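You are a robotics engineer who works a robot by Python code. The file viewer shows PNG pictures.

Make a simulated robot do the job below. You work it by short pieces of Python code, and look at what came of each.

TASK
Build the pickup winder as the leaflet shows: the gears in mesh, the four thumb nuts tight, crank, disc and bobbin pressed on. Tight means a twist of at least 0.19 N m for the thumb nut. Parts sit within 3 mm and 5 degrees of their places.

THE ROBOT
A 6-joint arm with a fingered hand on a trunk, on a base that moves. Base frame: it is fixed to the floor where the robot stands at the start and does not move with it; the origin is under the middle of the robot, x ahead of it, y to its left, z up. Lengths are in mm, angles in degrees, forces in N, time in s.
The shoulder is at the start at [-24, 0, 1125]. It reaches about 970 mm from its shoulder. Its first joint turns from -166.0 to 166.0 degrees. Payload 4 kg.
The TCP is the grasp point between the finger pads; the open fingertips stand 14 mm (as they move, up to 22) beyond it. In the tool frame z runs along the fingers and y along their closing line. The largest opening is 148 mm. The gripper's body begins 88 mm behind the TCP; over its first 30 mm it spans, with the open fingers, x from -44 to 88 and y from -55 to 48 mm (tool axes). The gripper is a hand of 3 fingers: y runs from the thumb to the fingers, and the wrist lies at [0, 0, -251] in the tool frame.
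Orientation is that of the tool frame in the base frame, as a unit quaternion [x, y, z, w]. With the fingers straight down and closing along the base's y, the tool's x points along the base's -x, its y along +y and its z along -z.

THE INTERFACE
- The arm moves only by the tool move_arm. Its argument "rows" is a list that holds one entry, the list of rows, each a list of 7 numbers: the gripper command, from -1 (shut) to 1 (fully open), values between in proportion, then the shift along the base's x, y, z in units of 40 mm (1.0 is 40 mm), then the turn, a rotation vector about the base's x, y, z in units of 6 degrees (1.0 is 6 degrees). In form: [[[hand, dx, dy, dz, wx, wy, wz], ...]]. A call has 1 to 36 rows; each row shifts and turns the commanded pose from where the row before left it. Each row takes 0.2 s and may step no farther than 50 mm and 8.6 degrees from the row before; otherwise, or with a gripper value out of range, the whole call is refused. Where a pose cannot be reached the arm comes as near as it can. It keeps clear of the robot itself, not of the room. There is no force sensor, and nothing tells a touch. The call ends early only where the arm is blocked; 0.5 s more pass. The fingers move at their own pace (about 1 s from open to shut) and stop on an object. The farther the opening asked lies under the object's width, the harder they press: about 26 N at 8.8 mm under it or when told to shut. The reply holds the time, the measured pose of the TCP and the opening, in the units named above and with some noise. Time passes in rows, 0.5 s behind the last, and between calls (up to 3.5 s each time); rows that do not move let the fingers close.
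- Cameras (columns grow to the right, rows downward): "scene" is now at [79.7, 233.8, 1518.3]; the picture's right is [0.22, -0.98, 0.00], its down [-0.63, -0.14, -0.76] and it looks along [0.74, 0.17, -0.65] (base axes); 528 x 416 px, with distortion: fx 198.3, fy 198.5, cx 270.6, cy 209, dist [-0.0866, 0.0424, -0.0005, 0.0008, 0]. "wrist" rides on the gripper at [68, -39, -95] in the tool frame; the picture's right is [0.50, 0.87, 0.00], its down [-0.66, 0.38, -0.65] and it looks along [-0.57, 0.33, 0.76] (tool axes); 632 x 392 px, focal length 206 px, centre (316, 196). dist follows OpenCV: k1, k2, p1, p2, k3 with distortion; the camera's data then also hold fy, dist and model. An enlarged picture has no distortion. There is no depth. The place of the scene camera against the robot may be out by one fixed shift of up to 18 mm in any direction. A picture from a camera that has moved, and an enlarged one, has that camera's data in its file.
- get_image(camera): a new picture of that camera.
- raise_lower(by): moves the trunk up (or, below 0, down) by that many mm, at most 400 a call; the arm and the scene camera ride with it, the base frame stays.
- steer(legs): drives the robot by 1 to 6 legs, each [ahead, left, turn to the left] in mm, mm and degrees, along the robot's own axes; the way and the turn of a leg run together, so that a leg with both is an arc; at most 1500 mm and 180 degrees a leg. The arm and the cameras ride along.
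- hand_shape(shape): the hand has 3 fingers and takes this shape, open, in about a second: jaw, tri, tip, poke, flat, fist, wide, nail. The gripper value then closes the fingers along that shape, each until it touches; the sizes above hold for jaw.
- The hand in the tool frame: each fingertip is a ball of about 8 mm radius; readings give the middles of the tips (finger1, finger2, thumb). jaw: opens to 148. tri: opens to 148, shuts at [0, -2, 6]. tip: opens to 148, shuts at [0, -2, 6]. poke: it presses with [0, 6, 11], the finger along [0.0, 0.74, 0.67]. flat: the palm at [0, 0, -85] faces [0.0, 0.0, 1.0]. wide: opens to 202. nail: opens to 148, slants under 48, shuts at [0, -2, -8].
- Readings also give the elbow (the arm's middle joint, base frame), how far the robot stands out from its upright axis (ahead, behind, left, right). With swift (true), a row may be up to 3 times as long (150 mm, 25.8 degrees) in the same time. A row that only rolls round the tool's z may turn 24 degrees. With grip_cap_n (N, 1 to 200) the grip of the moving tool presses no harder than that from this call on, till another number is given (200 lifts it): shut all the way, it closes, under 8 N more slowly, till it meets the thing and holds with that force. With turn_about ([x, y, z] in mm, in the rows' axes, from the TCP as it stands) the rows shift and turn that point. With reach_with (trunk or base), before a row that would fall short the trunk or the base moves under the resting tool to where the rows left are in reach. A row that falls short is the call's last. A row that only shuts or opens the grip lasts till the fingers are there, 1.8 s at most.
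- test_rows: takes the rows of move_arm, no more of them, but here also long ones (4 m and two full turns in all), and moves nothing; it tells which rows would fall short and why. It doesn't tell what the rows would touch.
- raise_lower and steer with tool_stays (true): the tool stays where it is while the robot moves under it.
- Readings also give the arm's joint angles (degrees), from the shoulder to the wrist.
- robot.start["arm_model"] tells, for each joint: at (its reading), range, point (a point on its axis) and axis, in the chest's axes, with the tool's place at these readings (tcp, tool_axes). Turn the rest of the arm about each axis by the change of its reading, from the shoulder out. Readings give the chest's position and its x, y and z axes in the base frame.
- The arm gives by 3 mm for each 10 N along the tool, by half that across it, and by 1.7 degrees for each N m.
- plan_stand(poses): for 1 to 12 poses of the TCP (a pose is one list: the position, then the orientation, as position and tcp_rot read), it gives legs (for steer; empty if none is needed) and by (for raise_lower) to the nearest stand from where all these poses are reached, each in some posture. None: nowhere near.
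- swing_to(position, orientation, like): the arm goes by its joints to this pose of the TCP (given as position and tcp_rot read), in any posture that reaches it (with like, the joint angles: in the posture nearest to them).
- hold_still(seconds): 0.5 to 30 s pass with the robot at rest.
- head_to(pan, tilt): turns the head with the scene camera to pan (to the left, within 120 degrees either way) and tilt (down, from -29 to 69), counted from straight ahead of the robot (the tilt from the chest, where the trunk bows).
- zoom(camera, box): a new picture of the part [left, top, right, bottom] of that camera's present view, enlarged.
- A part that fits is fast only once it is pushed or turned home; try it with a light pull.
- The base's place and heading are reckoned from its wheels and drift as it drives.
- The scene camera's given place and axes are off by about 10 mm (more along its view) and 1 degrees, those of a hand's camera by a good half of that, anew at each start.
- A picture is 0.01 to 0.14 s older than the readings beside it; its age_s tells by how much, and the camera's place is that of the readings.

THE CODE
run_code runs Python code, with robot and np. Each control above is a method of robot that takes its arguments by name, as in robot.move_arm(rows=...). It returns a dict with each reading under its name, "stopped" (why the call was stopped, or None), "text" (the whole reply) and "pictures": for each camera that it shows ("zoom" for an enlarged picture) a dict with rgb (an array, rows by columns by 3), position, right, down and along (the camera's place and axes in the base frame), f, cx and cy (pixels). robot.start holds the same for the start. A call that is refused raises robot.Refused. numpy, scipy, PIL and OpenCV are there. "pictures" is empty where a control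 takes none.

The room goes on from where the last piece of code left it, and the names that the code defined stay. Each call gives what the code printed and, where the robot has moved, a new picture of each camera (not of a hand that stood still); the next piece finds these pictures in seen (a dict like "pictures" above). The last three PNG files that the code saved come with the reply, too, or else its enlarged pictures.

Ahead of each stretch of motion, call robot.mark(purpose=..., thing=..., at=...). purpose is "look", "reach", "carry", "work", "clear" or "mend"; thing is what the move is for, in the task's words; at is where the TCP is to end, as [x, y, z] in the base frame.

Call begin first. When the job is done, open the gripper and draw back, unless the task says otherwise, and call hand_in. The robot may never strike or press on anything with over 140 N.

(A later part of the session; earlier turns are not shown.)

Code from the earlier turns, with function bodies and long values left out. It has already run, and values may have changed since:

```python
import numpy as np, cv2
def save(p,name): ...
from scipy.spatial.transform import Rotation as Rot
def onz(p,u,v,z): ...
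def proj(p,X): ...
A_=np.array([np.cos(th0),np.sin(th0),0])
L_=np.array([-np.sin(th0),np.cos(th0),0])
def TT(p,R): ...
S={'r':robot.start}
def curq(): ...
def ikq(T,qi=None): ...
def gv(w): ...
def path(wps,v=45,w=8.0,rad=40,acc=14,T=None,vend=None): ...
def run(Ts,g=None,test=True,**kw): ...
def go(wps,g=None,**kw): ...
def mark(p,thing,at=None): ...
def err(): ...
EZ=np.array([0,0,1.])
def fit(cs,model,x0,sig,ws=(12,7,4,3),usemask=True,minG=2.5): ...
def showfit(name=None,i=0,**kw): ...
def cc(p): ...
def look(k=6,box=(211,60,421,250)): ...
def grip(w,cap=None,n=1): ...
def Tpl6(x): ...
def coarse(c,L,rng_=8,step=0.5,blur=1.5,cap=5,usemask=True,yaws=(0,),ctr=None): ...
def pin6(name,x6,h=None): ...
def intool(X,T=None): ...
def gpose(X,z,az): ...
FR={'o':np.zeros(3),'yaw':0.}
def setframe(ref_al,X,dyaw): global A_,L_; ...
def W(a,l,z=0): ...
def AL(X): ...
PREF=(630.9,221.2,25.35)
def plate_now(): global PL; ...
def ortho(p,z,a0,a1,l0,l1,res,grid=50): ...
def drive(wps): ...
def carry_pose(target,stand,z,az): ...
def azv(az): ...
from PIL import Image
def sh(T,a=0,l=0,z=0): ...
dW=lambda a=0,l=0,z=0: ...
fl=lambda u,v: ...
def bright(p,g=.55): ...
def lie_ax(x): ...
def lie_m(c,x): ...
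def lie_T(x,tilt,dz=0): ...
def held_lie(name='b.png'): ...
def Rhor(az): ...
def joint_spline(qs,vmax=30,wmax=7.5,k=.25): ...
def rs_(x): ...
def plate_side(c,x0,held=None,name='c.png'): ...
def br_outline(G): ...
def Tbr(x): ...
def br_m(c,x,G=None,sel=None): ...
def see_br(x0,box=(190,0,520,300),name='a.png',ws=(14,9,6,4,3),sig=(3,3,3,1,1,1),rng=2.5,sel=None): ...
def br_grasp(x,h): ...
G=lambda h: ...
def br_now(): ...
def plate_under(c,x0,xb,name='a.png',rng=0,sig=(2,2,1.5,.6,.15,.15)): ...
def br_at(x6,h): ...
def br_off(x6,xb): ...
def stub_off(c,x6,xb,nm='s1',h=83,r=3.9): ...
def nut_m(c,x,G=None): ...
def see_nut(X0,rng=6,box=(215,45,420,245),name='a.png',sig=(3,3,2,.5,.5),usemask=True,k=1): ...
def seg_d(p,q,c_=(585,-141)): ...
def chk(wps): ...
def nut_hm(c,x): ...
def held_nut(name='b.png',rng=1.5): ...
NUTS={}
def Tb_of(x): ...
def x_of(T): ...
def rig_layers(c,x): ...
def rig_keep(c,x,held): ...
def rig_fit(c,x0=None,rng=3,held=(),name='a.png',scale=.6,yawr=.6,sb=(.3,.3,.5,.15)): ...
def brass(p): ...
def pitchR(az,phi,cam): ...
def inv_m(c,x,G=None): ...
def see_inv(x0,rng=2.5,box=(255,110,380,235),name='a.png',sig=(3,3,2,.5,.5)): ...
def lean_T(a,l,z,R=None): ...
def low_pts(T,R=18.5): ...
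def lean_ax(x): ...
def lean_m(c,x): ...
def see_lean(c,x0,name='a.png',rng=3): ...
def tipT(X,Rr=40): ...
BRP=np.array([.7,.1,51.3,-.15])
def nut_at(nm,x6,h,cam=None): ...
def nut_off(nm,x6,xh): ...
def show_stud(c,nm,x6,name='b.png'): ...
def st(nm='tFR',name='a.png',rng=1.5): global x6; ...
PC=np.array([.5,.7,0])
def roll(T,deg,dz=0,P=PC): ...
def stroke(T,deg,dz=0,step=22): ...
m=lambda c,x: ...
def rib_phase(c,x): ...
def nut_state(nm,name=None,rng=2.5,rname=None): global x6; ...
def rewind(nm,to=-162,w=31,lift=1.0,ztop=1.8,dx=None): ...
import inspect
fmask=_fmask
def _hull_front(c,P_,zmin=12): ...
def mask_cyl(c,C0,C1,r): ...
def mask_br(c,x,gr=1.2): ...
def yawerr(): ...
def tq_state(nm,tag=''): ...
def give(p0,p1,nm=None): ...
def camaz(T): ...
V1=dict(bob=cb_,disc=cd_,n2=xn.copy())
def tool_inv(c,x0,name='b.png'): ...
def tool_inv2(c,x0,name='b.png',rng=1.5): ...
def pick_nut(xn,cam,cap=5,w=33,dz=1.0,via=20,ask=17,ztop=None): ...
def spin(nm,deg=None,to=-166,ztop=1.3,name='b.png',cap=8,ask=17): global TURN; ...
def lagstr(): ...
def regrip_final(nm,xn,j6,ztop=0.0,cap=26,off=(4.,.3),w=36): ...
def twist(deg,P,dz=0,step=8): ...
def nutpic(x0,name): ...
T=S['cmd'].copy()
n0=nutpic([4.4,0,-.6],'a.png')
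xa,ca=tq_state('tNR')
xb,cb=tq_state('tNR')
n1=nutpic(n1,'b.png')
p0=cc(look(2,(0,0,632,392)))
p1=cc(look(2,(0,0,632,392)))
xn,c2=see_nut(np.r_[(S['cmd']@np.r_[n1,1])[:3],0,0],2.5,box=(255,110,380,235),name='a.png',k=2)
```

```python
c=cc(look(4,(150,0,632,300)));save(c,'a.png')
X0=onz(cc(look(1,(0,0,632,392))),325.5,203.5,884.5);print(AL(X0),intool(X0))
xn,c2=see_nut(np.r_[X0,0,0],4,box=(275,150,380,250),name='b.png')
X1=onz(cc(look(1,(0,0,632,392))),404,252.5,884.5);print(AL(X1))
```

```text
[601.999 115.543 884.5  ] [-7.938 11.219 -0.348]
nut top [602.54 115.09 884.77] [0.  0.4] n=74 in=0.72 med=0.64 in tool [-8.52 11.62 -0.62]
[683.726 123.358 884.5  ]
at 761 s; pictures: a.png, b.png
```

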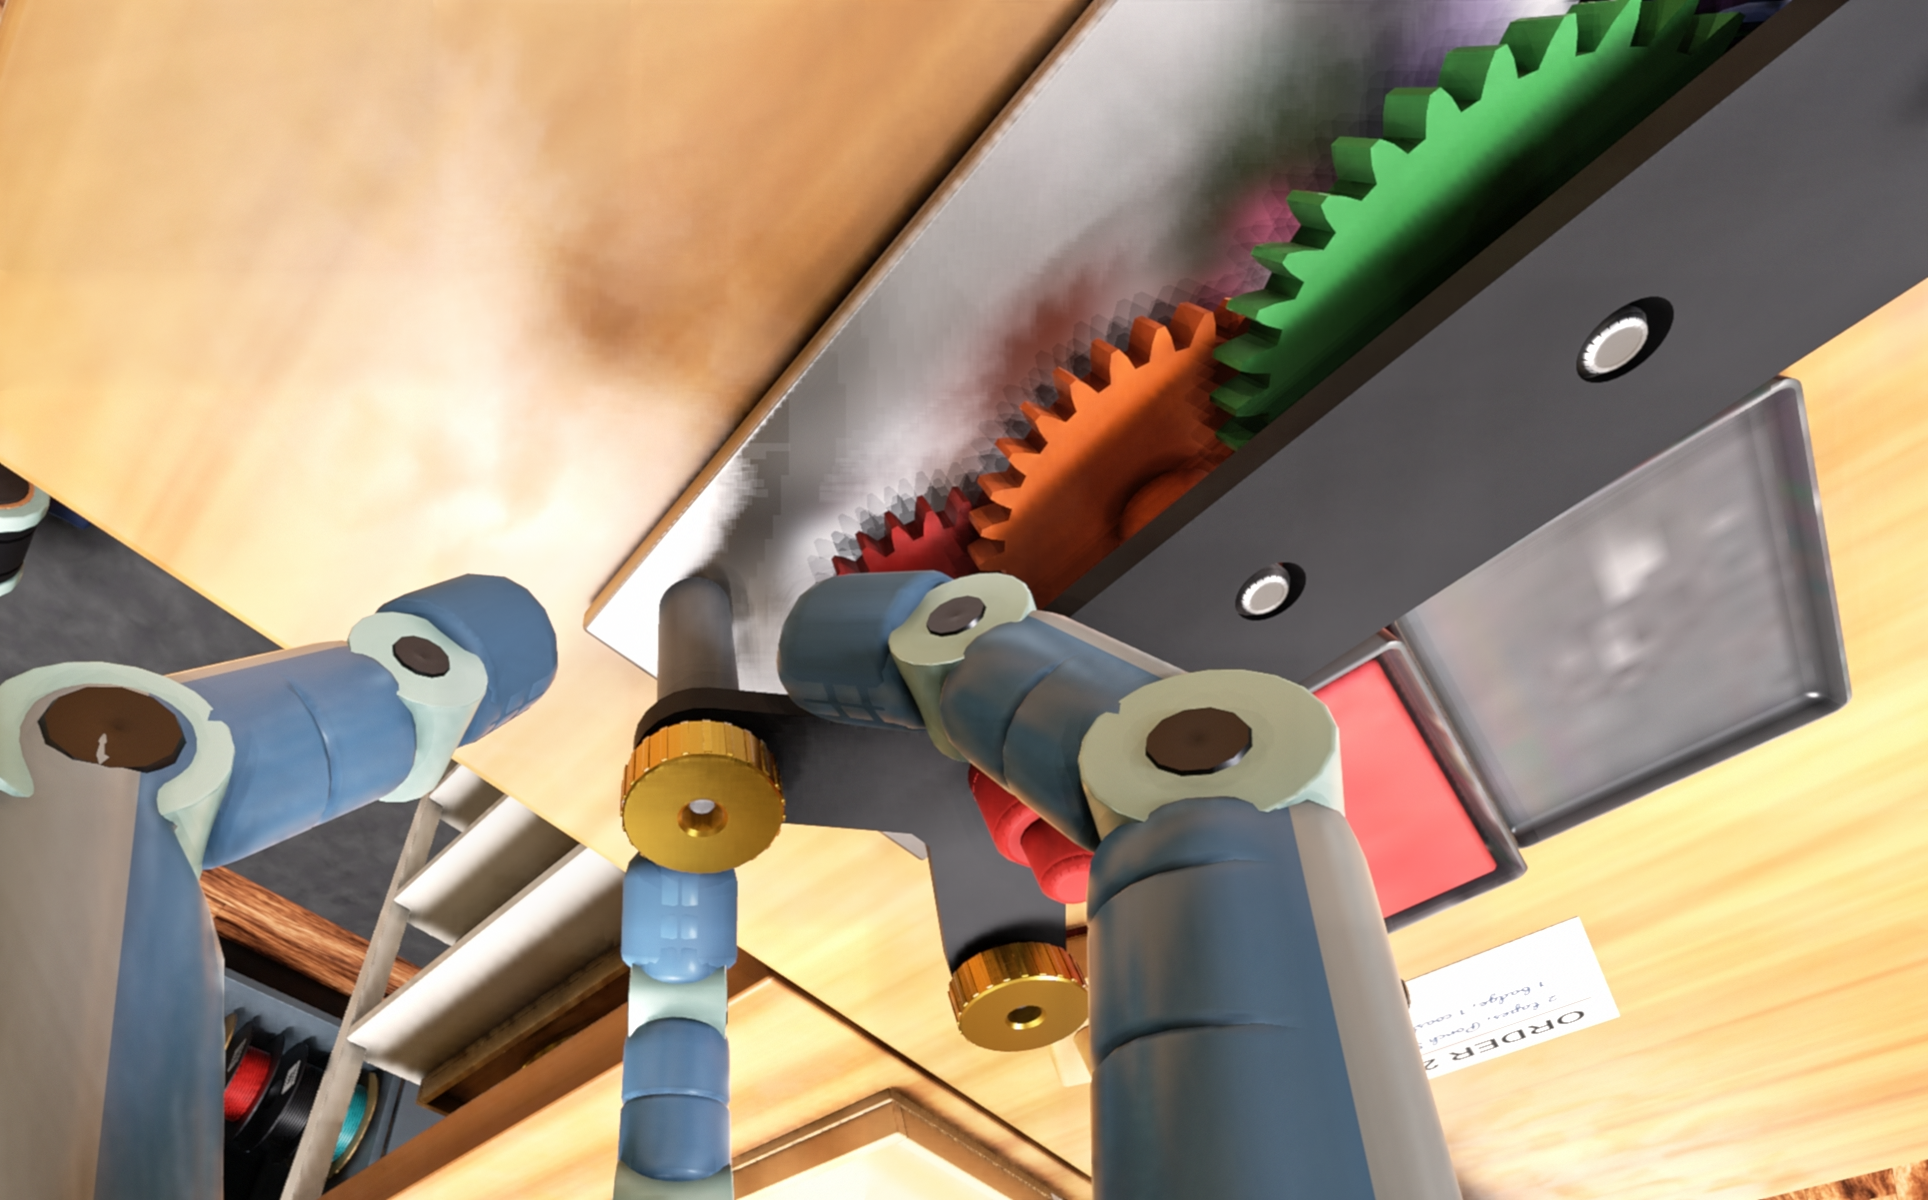

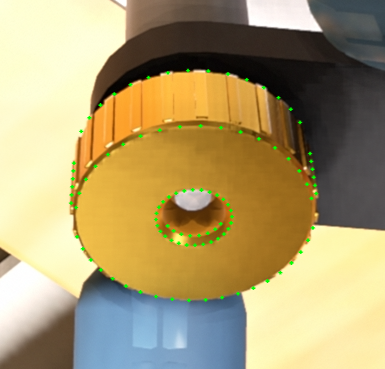

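```python
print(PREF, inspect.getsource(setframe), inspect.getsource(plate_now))
xr=np.r_[W(635,216,815.5),33.8+5.8,0,0,BRP]
xr=rig_fit(c,xr,rng=5,name='a.png',held=[(xn[:3]+EZ,xn[:3]-EZ*13,15)])
def give2(p0,p1,name=None,rigs=()):
    """p0 loaded, p1 free, commanded poses differ a little; uses table and floor features only"""
    H1,W1=p1['rgb'].shape[:2];vv,uu=np.mgrid[:H1,:W1];d=p1['along']+((uu-p1['cx'])/p1['f'])[...,None]*p1['right']+((vv-p1['cy'])/p1['f'])[...,None]*p1['down'];C=p1['position']
    with np.errstate(all='ignore'):
        tb=(805.5-C[2])/d[...,2];X=C+d*tb[...,None];A=np.stack([(X-FR['o'])@A_,(X-FR['o'])@L_],-1)
        tbl=(tb>0)&(A[...,0]>470)&(A[...,0]<1200)&(A[...,1]>45)&(A[...,1]<1000)
        t=np.where(tbl,tb,np.where(d[...,2]<0,np.minimum(-C[2]/d[...,2],2000),2000))
    X=C+d*t[...,None];uv=proj(p0,X.reshape(-1,3)).reshape(H1,W1,2).astype(np.float32)
    g0=cv2.GaussianBlur(cv2.cvtColor(p0['rgb'],cv2.COLOR_RGB2GRAY),(0,0),.5*p0['f']/p1['f']);g1=cv2.GaussianBlur(cv2.cvtColor(p1['rgb'],cv2.COLOR_RGB2GRAY),(0,0),.5)
    w0=cv2.remap(g0,uv[...,0],uv[...,1],cv2.INTER_LINEAR);ms=[]
    for p,x in zip((p0,p1),rigs):
        q=dict(p);q['fm']=fmask(q);h=_hull_front(q,np.array([(Tpl6(x)@[a,b,z,1])[:3] for a in(-70,70) for b in(-120,120) for z in(-12,85)]));cv2.fillConvexPoly(q['fm'],h,1);ms.append(q['fm'])
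    m=np.maximum(cv2.remap(ms[0],uv[...,0],uv[...,1],cv2.INTER_NEAREST,borderValue=1),ms[1]);m=cv2.dilate(m,np.ones((25,25),np.uint8))==0
    f=cv2.goodFeaturesToTrack(g1,1500,.004,7,mask=m.astype(np.uint8));f0,s,e=cv2.calcOpticalFlowPyrLK(g1,w0,f,None,winSize=(21,21),maxLevel=2);fb,s2,_=cv2.calcOpticalFlowPyrLK(w0,g1,f0,None,winSize=(21,21),maxLevel=2)
    ok=(s[:,0]&s2[:,0]).astype(bool)&(np.linalg.norm(fb-f,axis=2)[:,0]<.25);f=f[ok,0];f0=f0[ok,0];P=X[f[:,1].astype(int),f[:,0].astype(int)]
    u0=cv2.remap(uv,f0[None,:,0],f0[None,:,1],cv2.INTER_LINEAR)[0];piv=p0['Tc'][:3,3]
    def res(x):
        R=Rot.from_rotvec(np.radians(x[3:])).as_matrix();return ((proj(p0,(P-piv-x[:3])@R+piv)-u0)*p1['f']/p0['f']).ravel()
    from scipy.optimize import least_squares
    o=least_squares(res,np.zeros(6),loss='cauchy',f_scale=.3);print('give',o.x[:3].round(2),o.x[3:].round(3),'n',len(f),'table',tbl[f[:,1].astype(int),f[:,0].astype(int)].sum(),'med',np.median(abs(o.fun)).round(2))
    if name:
        im=cv2.cvtColor(w0,cv2.COLOR_GRAY2RGB)
        for a,e in zip(f,np.linalg.norm(o.fun.reshape(-1,2),axis=1)):cv2.circle(im,tuple(int(v) for v in a),2,(0,255,0) if e<.6 else (255,0,0),-1)
        Image.fromarray(im).save(name)
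    return o.x
give2(cb,p1,'b.png',(xb,xr)); give2(ca,p1,'c.png',(xa,xr)); give2(cb,ca,None,(xb,xa))
```

```text
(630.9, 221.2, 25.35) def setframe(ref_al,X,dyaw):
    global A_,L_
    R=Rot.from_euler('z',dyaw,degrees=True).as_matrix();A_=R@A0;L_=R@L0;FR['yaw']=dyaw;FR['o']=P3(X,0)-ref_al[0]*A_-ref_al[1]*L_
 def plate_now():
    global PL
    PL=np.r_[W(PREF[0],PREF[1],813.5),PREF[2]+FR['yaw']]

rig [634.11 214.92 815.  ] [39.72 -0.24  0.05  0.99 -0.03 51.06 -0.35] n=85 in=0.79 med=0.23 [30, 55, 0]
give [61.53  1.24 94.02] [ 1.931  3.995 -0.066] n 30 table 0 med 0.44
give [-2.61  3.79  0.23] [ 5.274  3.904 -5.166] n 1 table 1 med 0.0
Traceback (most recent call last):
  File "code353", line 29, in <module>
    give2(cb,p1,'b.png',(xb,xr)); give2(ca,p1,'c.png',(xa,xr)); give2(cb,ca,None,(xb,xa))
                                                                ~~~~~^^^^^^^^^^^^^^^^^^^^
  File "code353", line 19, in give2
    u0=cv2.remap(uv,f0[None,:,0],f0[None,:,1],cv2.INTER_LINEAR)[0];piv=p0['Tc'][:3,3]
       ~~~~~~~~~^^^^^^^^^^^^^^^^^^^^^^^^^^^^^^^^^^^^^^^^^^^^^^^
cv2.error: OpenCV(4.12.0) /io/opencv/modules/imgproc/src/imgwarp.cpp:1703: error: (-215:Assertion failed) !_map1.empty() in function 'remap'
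at 761 s; pictures: a.png, b.png, c.png
```

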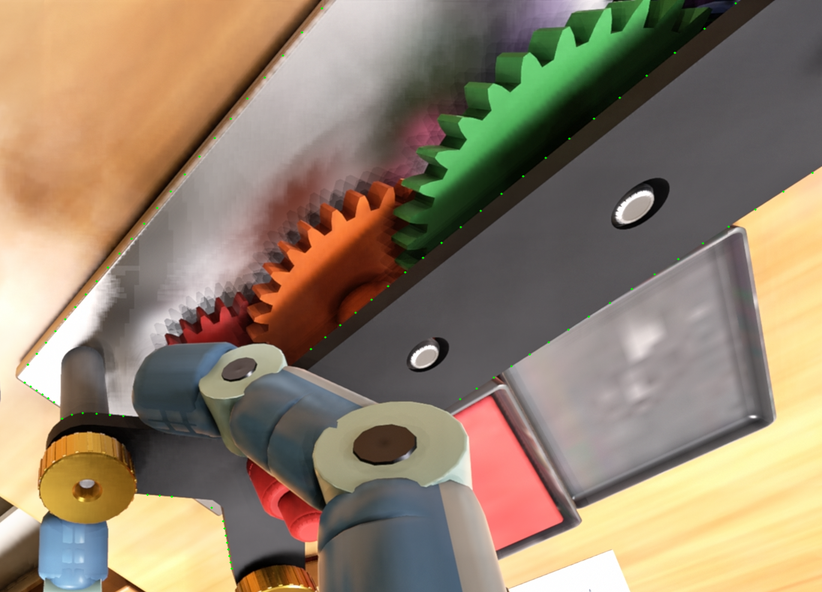

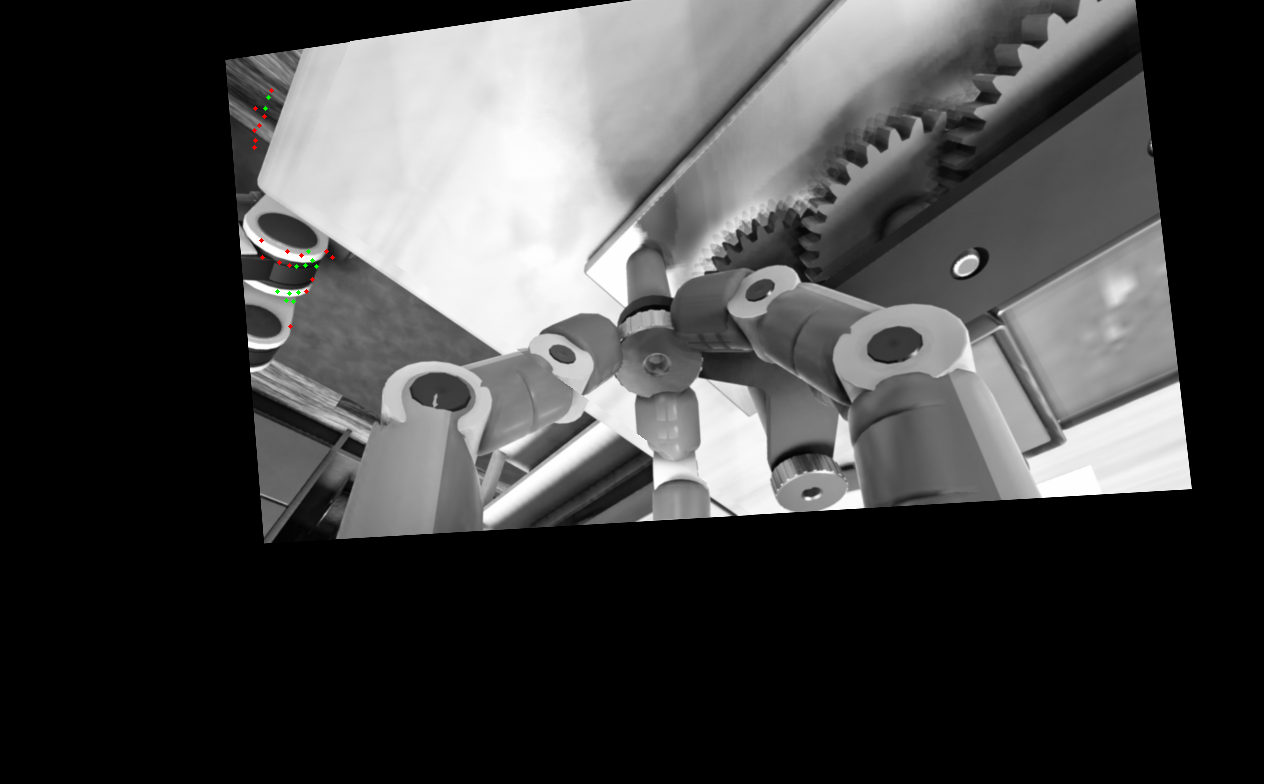

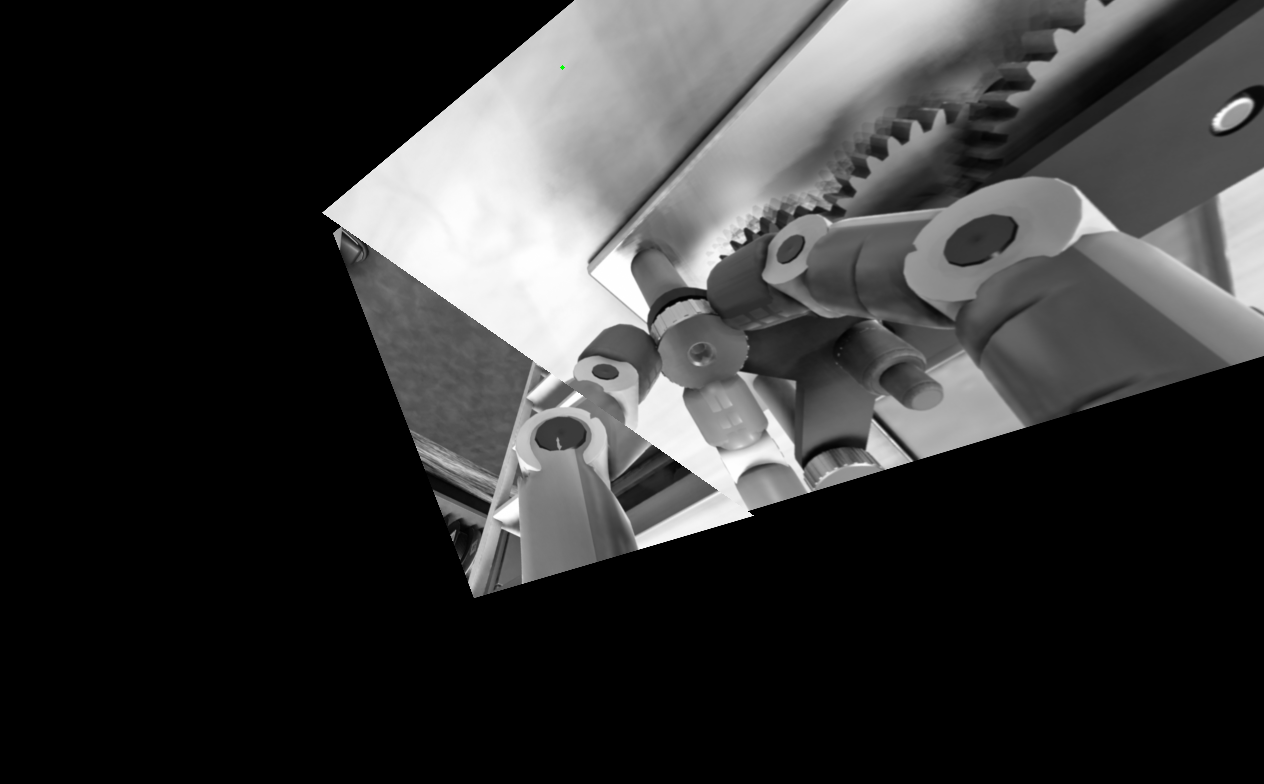

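```python
PREF=(float(AL(xr[:3])[0]),float(AL(xr[:3])[1]),float(xr[3]-FR['yaw']));print(PREF);plate_now();x6=xr.copy()
T=S['cmd'].copy();R=roll(T,15-curq()[5])[:3,:3];Tg=TT(xn[:3]+dW(-.6,.4)-R@np.array([.3,.3,-.3]),R)
mark('mend','thumb nut',Tg[:3,3])
r=go([sh(T,1.5,-1,4),sh(Tg,0,0,5),Tg],g=gv(34),v=7,acc=4,rad=2,w=8.3)
xn,c2=see_nut(xn,2.5,box=(255,110,380,235),name=None);o=intool(xn[:3])-[.4,.3,-.3]
if np.abs(o).max()>.7:
    T=S['cmd'].copy();T[:3,3]+=T[:3,:3]@o;r=run([T])
mark('work','thumb nut',S['cmd'][:3,3])
r=grip(None,20);print(lagstr());n0=nutpic([.4,.3,-.3],'a.png');pg=cc(look(2,(0,0,632,392)))
r=twist(15,PC,0,8);print(lagstr());n1=nutpic(n0,'b.png')
```

```text
(634.1136060098659, 214.91798243984172, 31.011501855293517)
nut top [600.96 113.83 885.82] [-0.1 -0.2] n=93 in=0.74 med=0.48 in tool [-0.12 -1.58 -1.35]
w 21.2 [[15.5, 8.8, 4.7], [-16.3, 8.8, 5.6], [0.1, -18.2, 5.4]] t 765.4
w 21.2 lag [ 2. -3.] z [4.7 5.6 5.4] give -0.27 J6 13.5
nut in tool [ 0.67 -0.5  -0.27] n=76 in=0.75 med=0.51
w 21.2 lag [13. 13.] z [4.8 5.1 4.6] give 0.22 J6 28.2
nut in tool [ 1.15  0.24 -0.1 ] n=75 in=0.75 med=0.55
at 766 s; pictures: scene, wrist, a.png, b.png
```

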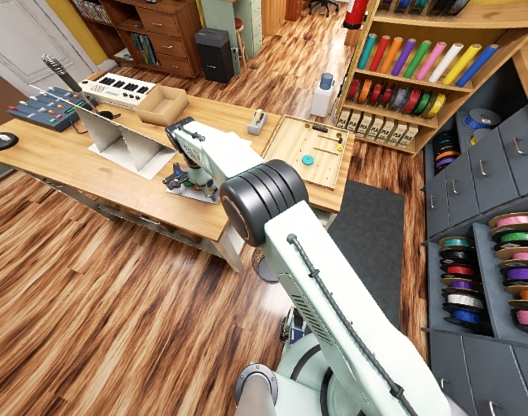

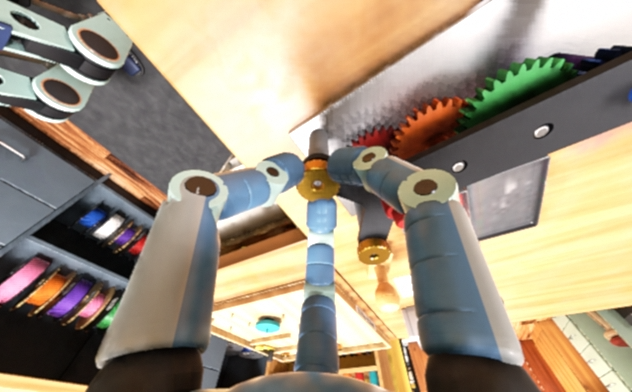

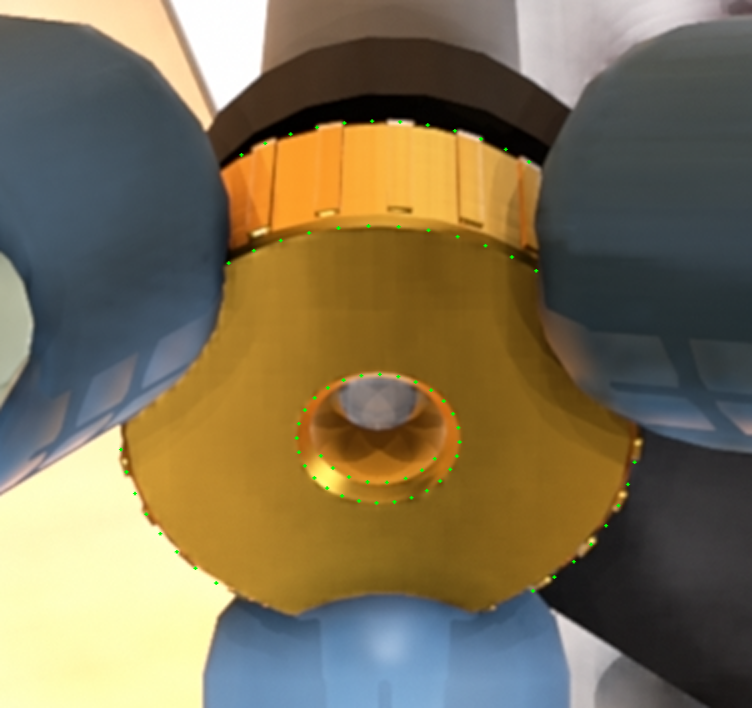

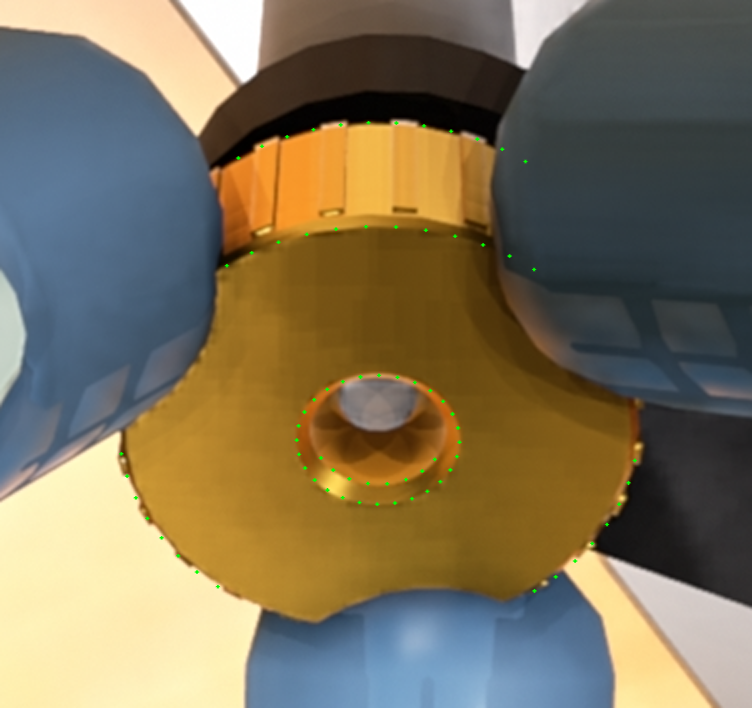

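```python
r=twist(10,PC,-.3,7);print(lagstr());n1=nutpic(n0,'b.png')
```

```text
w 20.8 lag [15. 12.] z [4.7 6.  4.6] give 0.24 J6 38.4
nut in tool [-0.8   0.36 -0.09] n=75 in=0.80 med=0.59
at 768 s; pictures: scene, wrist, b.png
```

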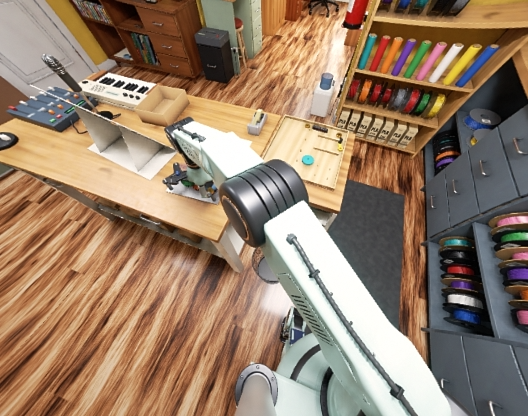

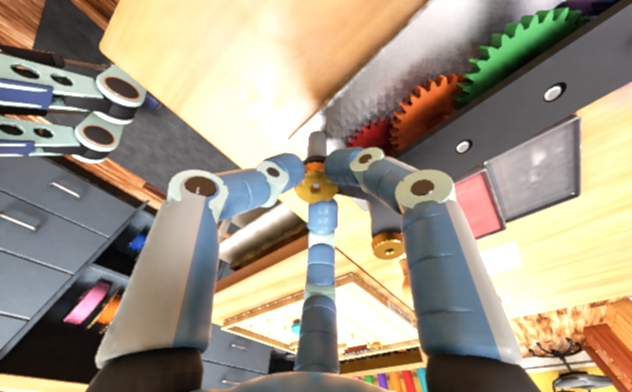

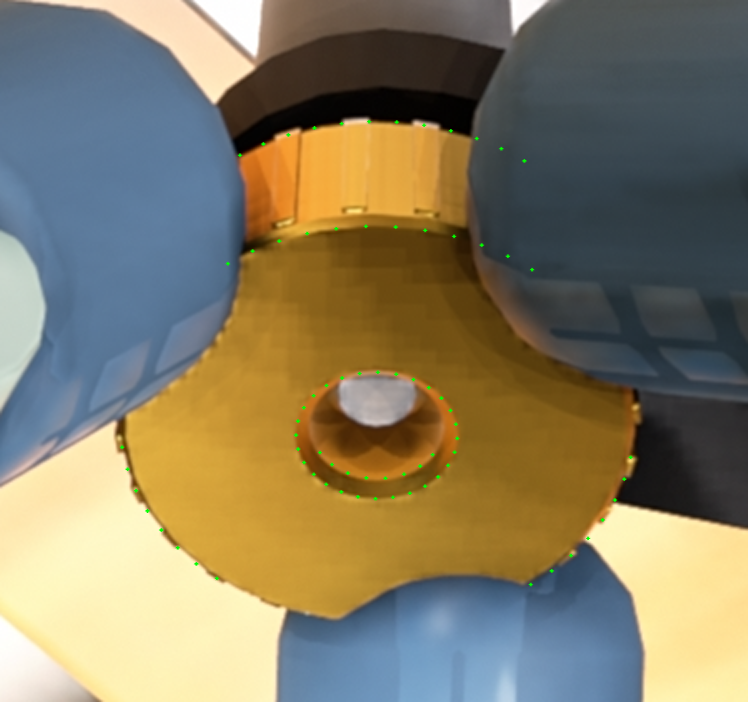

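```python
p0=cc(look(2,(0,0,632,392)))
r=grip(33); p1=cc(look(2,(0,0,632,392))); g=give(p0,p1); print(lagstr(), 'shift in tool',(S['cmd'][:3,:3].T@g[:3]).round(2))
xn,c2=see_nut(xn,2.5,box=(255,110,380,235),name='a.png',k=2);xb,cb=tq_state('tNR','free')
```

```text
w 34.6 [[21.9, 12.0, 6.3], [-21.2, 13.4, 6.8], [0.4, -25.7, 5.3]] t 768.6
give [-0.95  1.16 -0.03] [ 0.174 -0.024  0.199] n 411 med 0.16 -> torque 0.117 N m
w 34.6 lag [2. 1.] z [6.3 6.8 5.3] give 0.04 J6 38.5 shift in tool [1.44 0.41 0.03]
nut top [601.45 114.48 884.58] [-0.4  0.3] n=94 in=0.73 med=0.62 in tool [0.66 1.08 0.65]
rig [634.31 214.4  816.22] [38.42 -0.4  -0.09  0.93  0.28 50.9  -0.03] n=69 in=0.91 med=0.15 [34, 39, 0]
free yaw rig 38.42 yaw cam 0.04 [-0.6 -2.6 -3.8] tips [[21.9, 12.0, 6.3], [-21.2, 13.4, 6.8], [0.4, -25.7, 5.3]] w 34.6
at 769 s; pictures: scene, wrist, a.png, c.png
```

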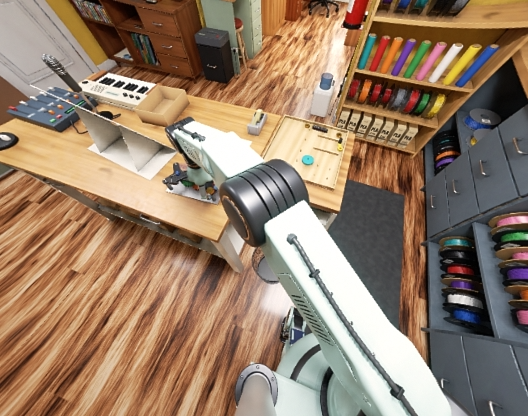

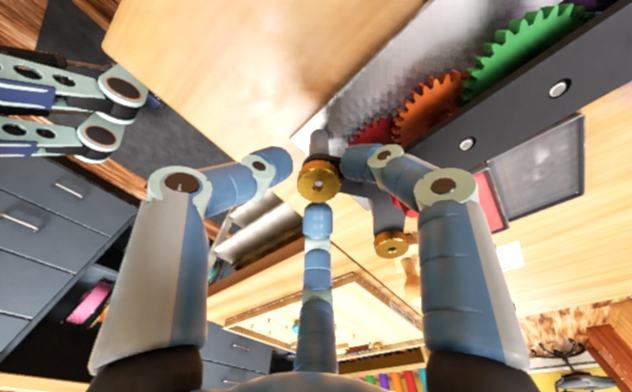

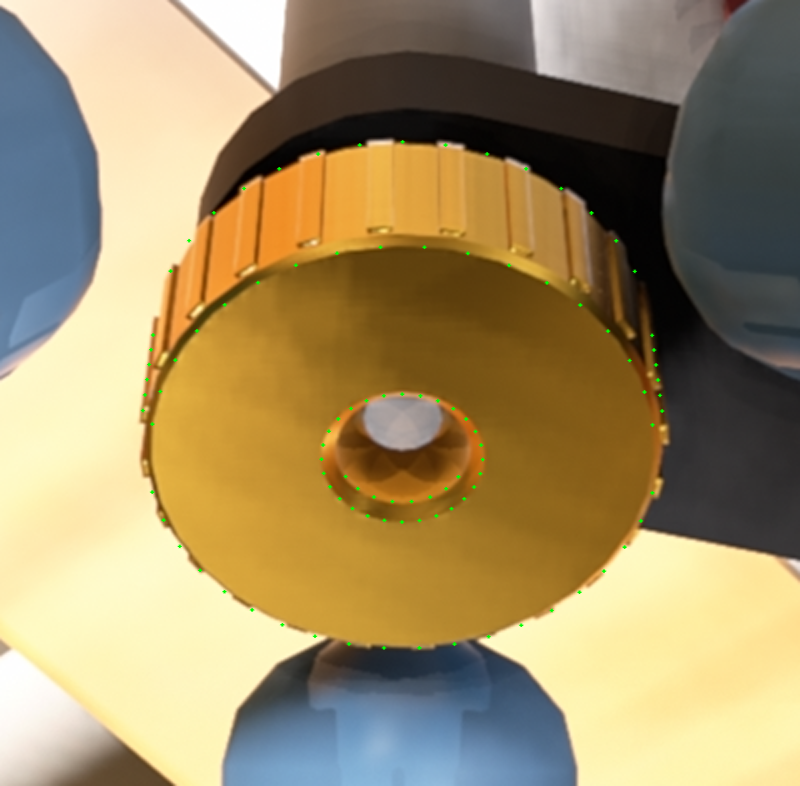

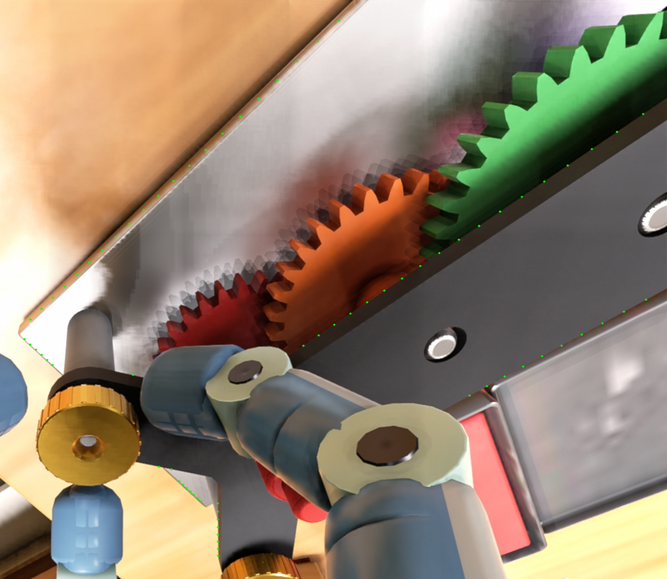

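```python
NUTS['tNR']=0;x6=xb.copy();PREF=(634.2,214.6,float(38.7-FR['yaw']));plate_now()
stand=(730,-648);wps=[(590,-618),stand];print(chk(wps))
Tc=carry_pose(W(1150,-112),stand,917,135);T=S['cmd'].copy();print(AL(Tc[:3,3]),ikq(Tc))
mark('clear','thumb nut',sh(T,0,0,33)[:3,3]);Ts=path([sh(T,0,0,36),Tc],v=30,rad=15)
r=run(Ts[:2],gv(33));mark('reach','thumb nut',W(1150,-112,824));r=run(Ts[2:],gv(33))
r=drive(wps)
```

```text
[(435, 295), (477, 284)]
[675.896  64.202 917.   ] (array([-50.512,  60.548,  42.131,  -6.479,  72.31 ,  37.703]), np.float64(0.004182798682656221))
base [ 735.  -644.4] 0.6 tcp [1145.5 -107.   917. ] t 774.1
at 774 s; pictures: scene, wrist
```

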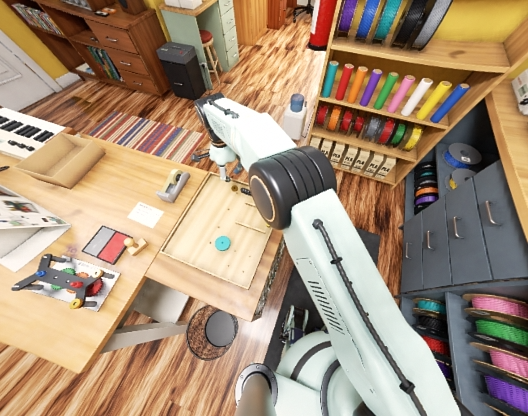

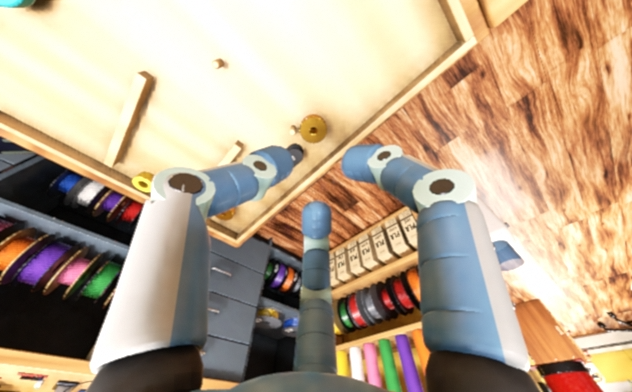

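```python
xn,c=see_nut(W(1150,-112,822),14,box=(250,70,380,180),name='a.png',k=2,sig=(3,3,1,.5,.5))
c=cc(look(6,(240,60,420,200)));im=ortho(c,822.5,1110,1205,-175,-65,.12,10);Image.fromarray(im).save('b.png')
im=ortho(V1['bob'],822.5,1110,1205,-230,-100,.12,10);Image.fromarray(im).save('c.png')
```

```text
nut top [1145.98 -113.26  824.55] [-0.3  0.3] n=101 in=0.79 med=0.28 in tool [-6.13 -1.2  92.45]
at 774 s; pictures: a.png, b.png, c.png
```

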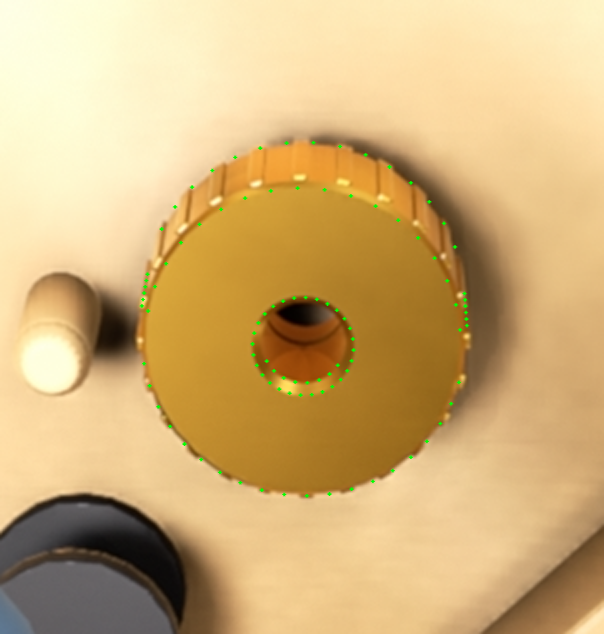

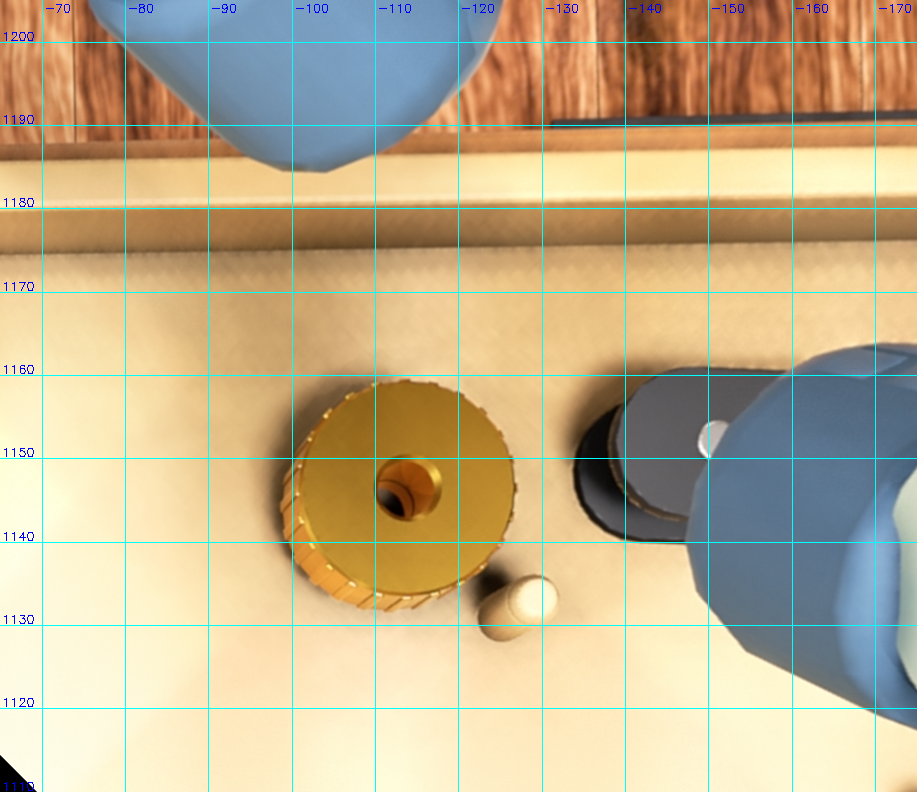

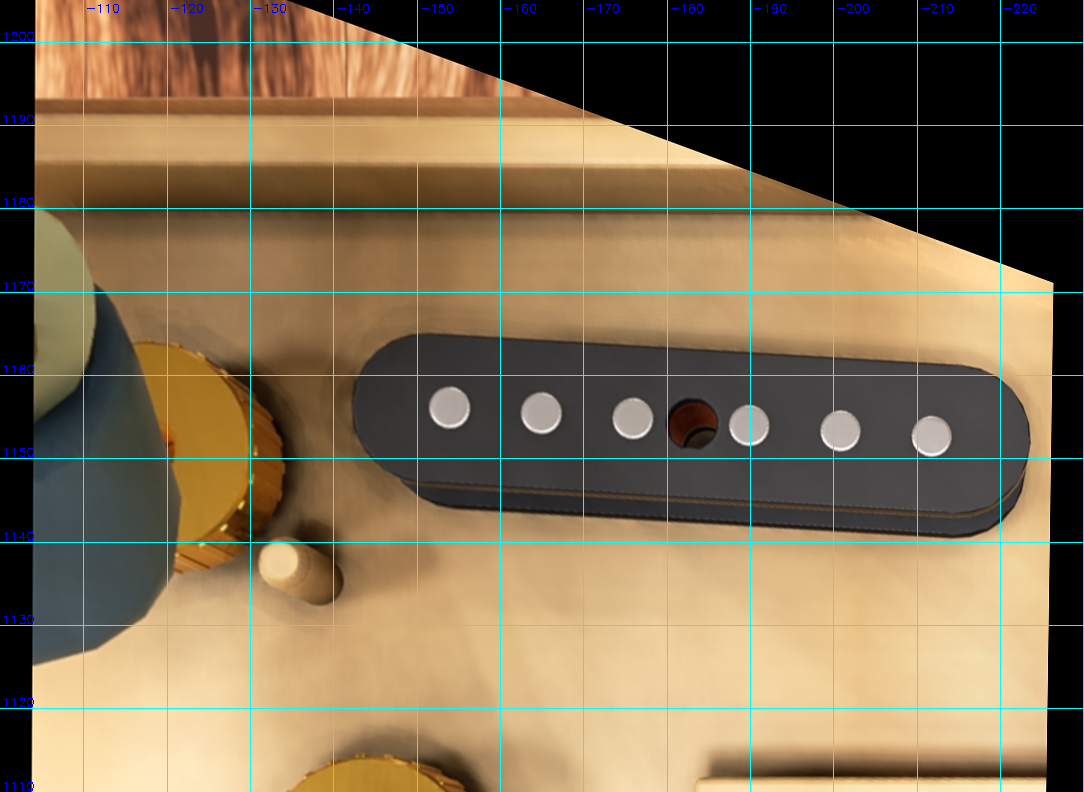

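```python
X0=W(1146.6,-113.8,822.5);OFF=azv(105)*2.8
Th=gpose(X0+OFF,848,135);mark('reach','thumb nut',gpose(X0+OFF,823.5,135)[:3,3])
r=go([Th],g=gv(31),v=25,acc=9)
xn,c=see_nut(X0,3,box=(235,90,400,220),name='a.png')
im=ortho(c,xn[2],1110,1195,-165,-75,.1,10)
def dot(im,X,a1,l1,res,r,col): A=AL(X);cv2.circle(im,(int((l1-A[1])/res),int((a1-A[0])/res)),int(r/res),col,1)
Tg=gpose(xn[:3]+OFF,xn[2]+1,135)
for t in S['r']['fingertips']: dot(im,(Tg@np.r_[t,1])[:3],1195,-75,.1,9.6,(255,0,0))
Image.fromarray(im).save('b.png')
```

```text
nut top [1146.94 -112.88  824.42] [0.2 0.1] n=100 in=0.75 med=0.48 in tool [-1.7   1.37 23.58]
at 776 s; pictures: scene, wrist, a.png, b.png
```

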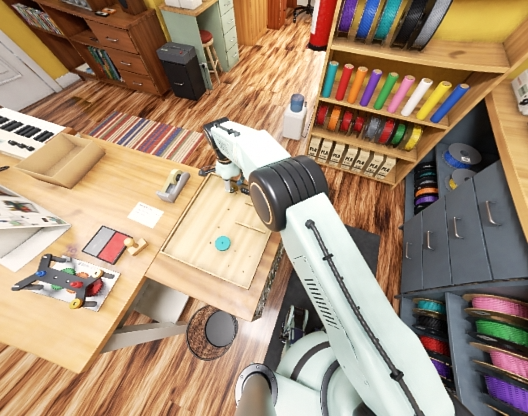

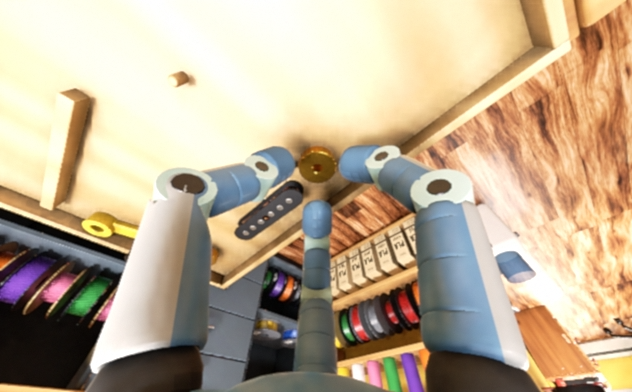

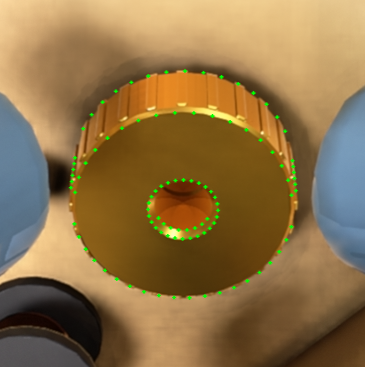

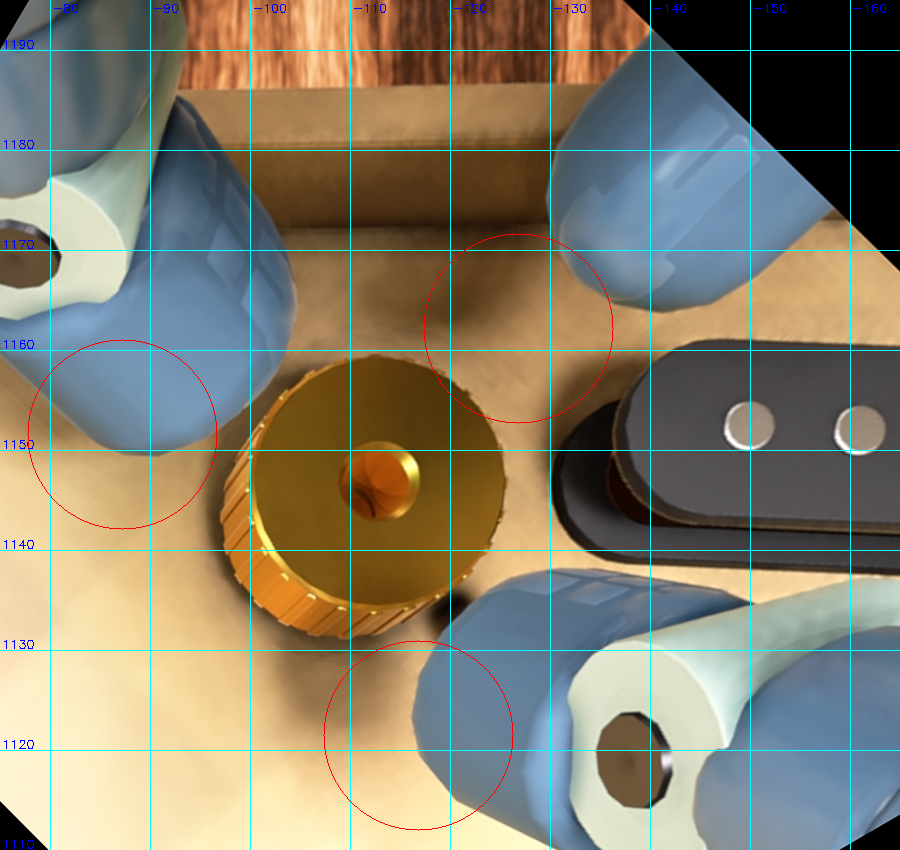

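```python
Tg=gpose(xn[:3]+OFF,xn[2]+1.2,135)
r=go([sh(Tg,0,0,14),Tg],g=gv(31),v=12,acc=5,rad=4);print(r['fingertips']);err()
x,c=see_nut(np.r_[xn[:3],0,0],2.5,box=(245,110,390,245),name='a.png',k=2)
```

```text
[[21.1, 11.9, 6.0], [-19.9, 11.9, 6.3], [0.3, -24.8, 5.4]]
cam-cmd [-1.17  0.27 -3.5 ] [0.45 0.34 0.3 ] read-cmd [-1.6 -0.2 -2.3] w 29.6 q [-49.5  66.2  46.3  -6.6  62.   37.9] t 777.3
nut top [1146.83 -111.69  824.78] [ 0.  -0.1] n=92 in=0.77 med=0.47 in tool [-1.32  1.    0.84]
at 777 s; pictures: scene, wrist, a.png
```

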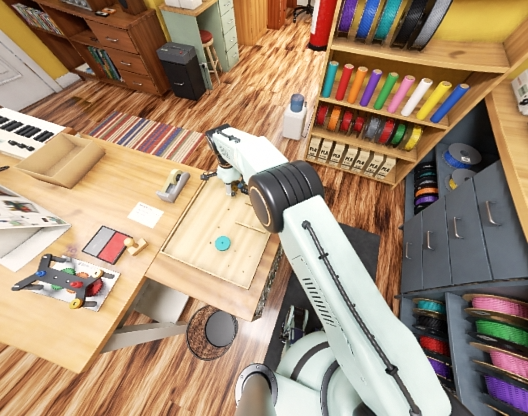

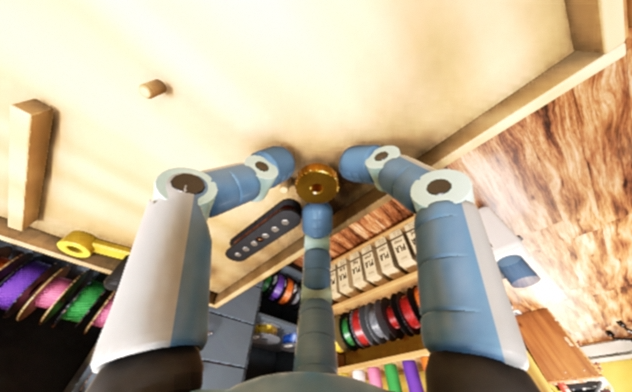

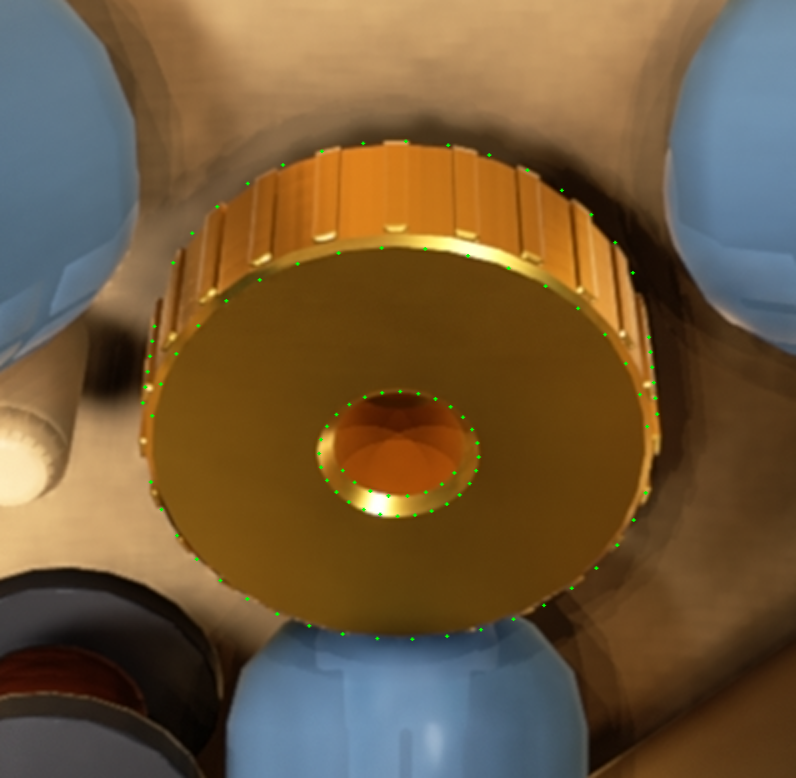

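```python
S['nutT']=np.r_[intool(x[:3]),0,0]
r=grip(17,5);held_nut('a.png');mark('carry','thumb nut',W(583,307,917))
r=run([sh(Tg,0,0,3),sh(Tg,0,0,9),sh(Tg,0,0,16)]);print(r['width'],r['fingertips']);xh=held_nut()
```

```text
w 21.3 [[15.7, 8.8, 6.1], [-17.0, 10.1, 6.3], [0.2, -19.5, 5.9]] t 778.2
held nut in tool [ 0.27 -0.01  1.21] tilt [-0.6 -1.1] n=76 in=0.82 med=0.43 [0.2  0.06 0.28 0.38 0.57] tips [-1.  -0.4  6.1] 19.1
21.5 [[15.7, 8.8, 6.1], [-17.0, 10.1, 6.3], [0.2, -19.5, 5.9]]
held nut in tool [ 0.33 -0.06  0.99] tilt [-0.7 -1. ] n=76 in=0.84 med=0.38 [0.2  0.06 0.27 0.4  0.52] tips [-1.  -0.4  6.1] 19.1
at 779 s; pictures: scene, wrist, a.png, b.png
```

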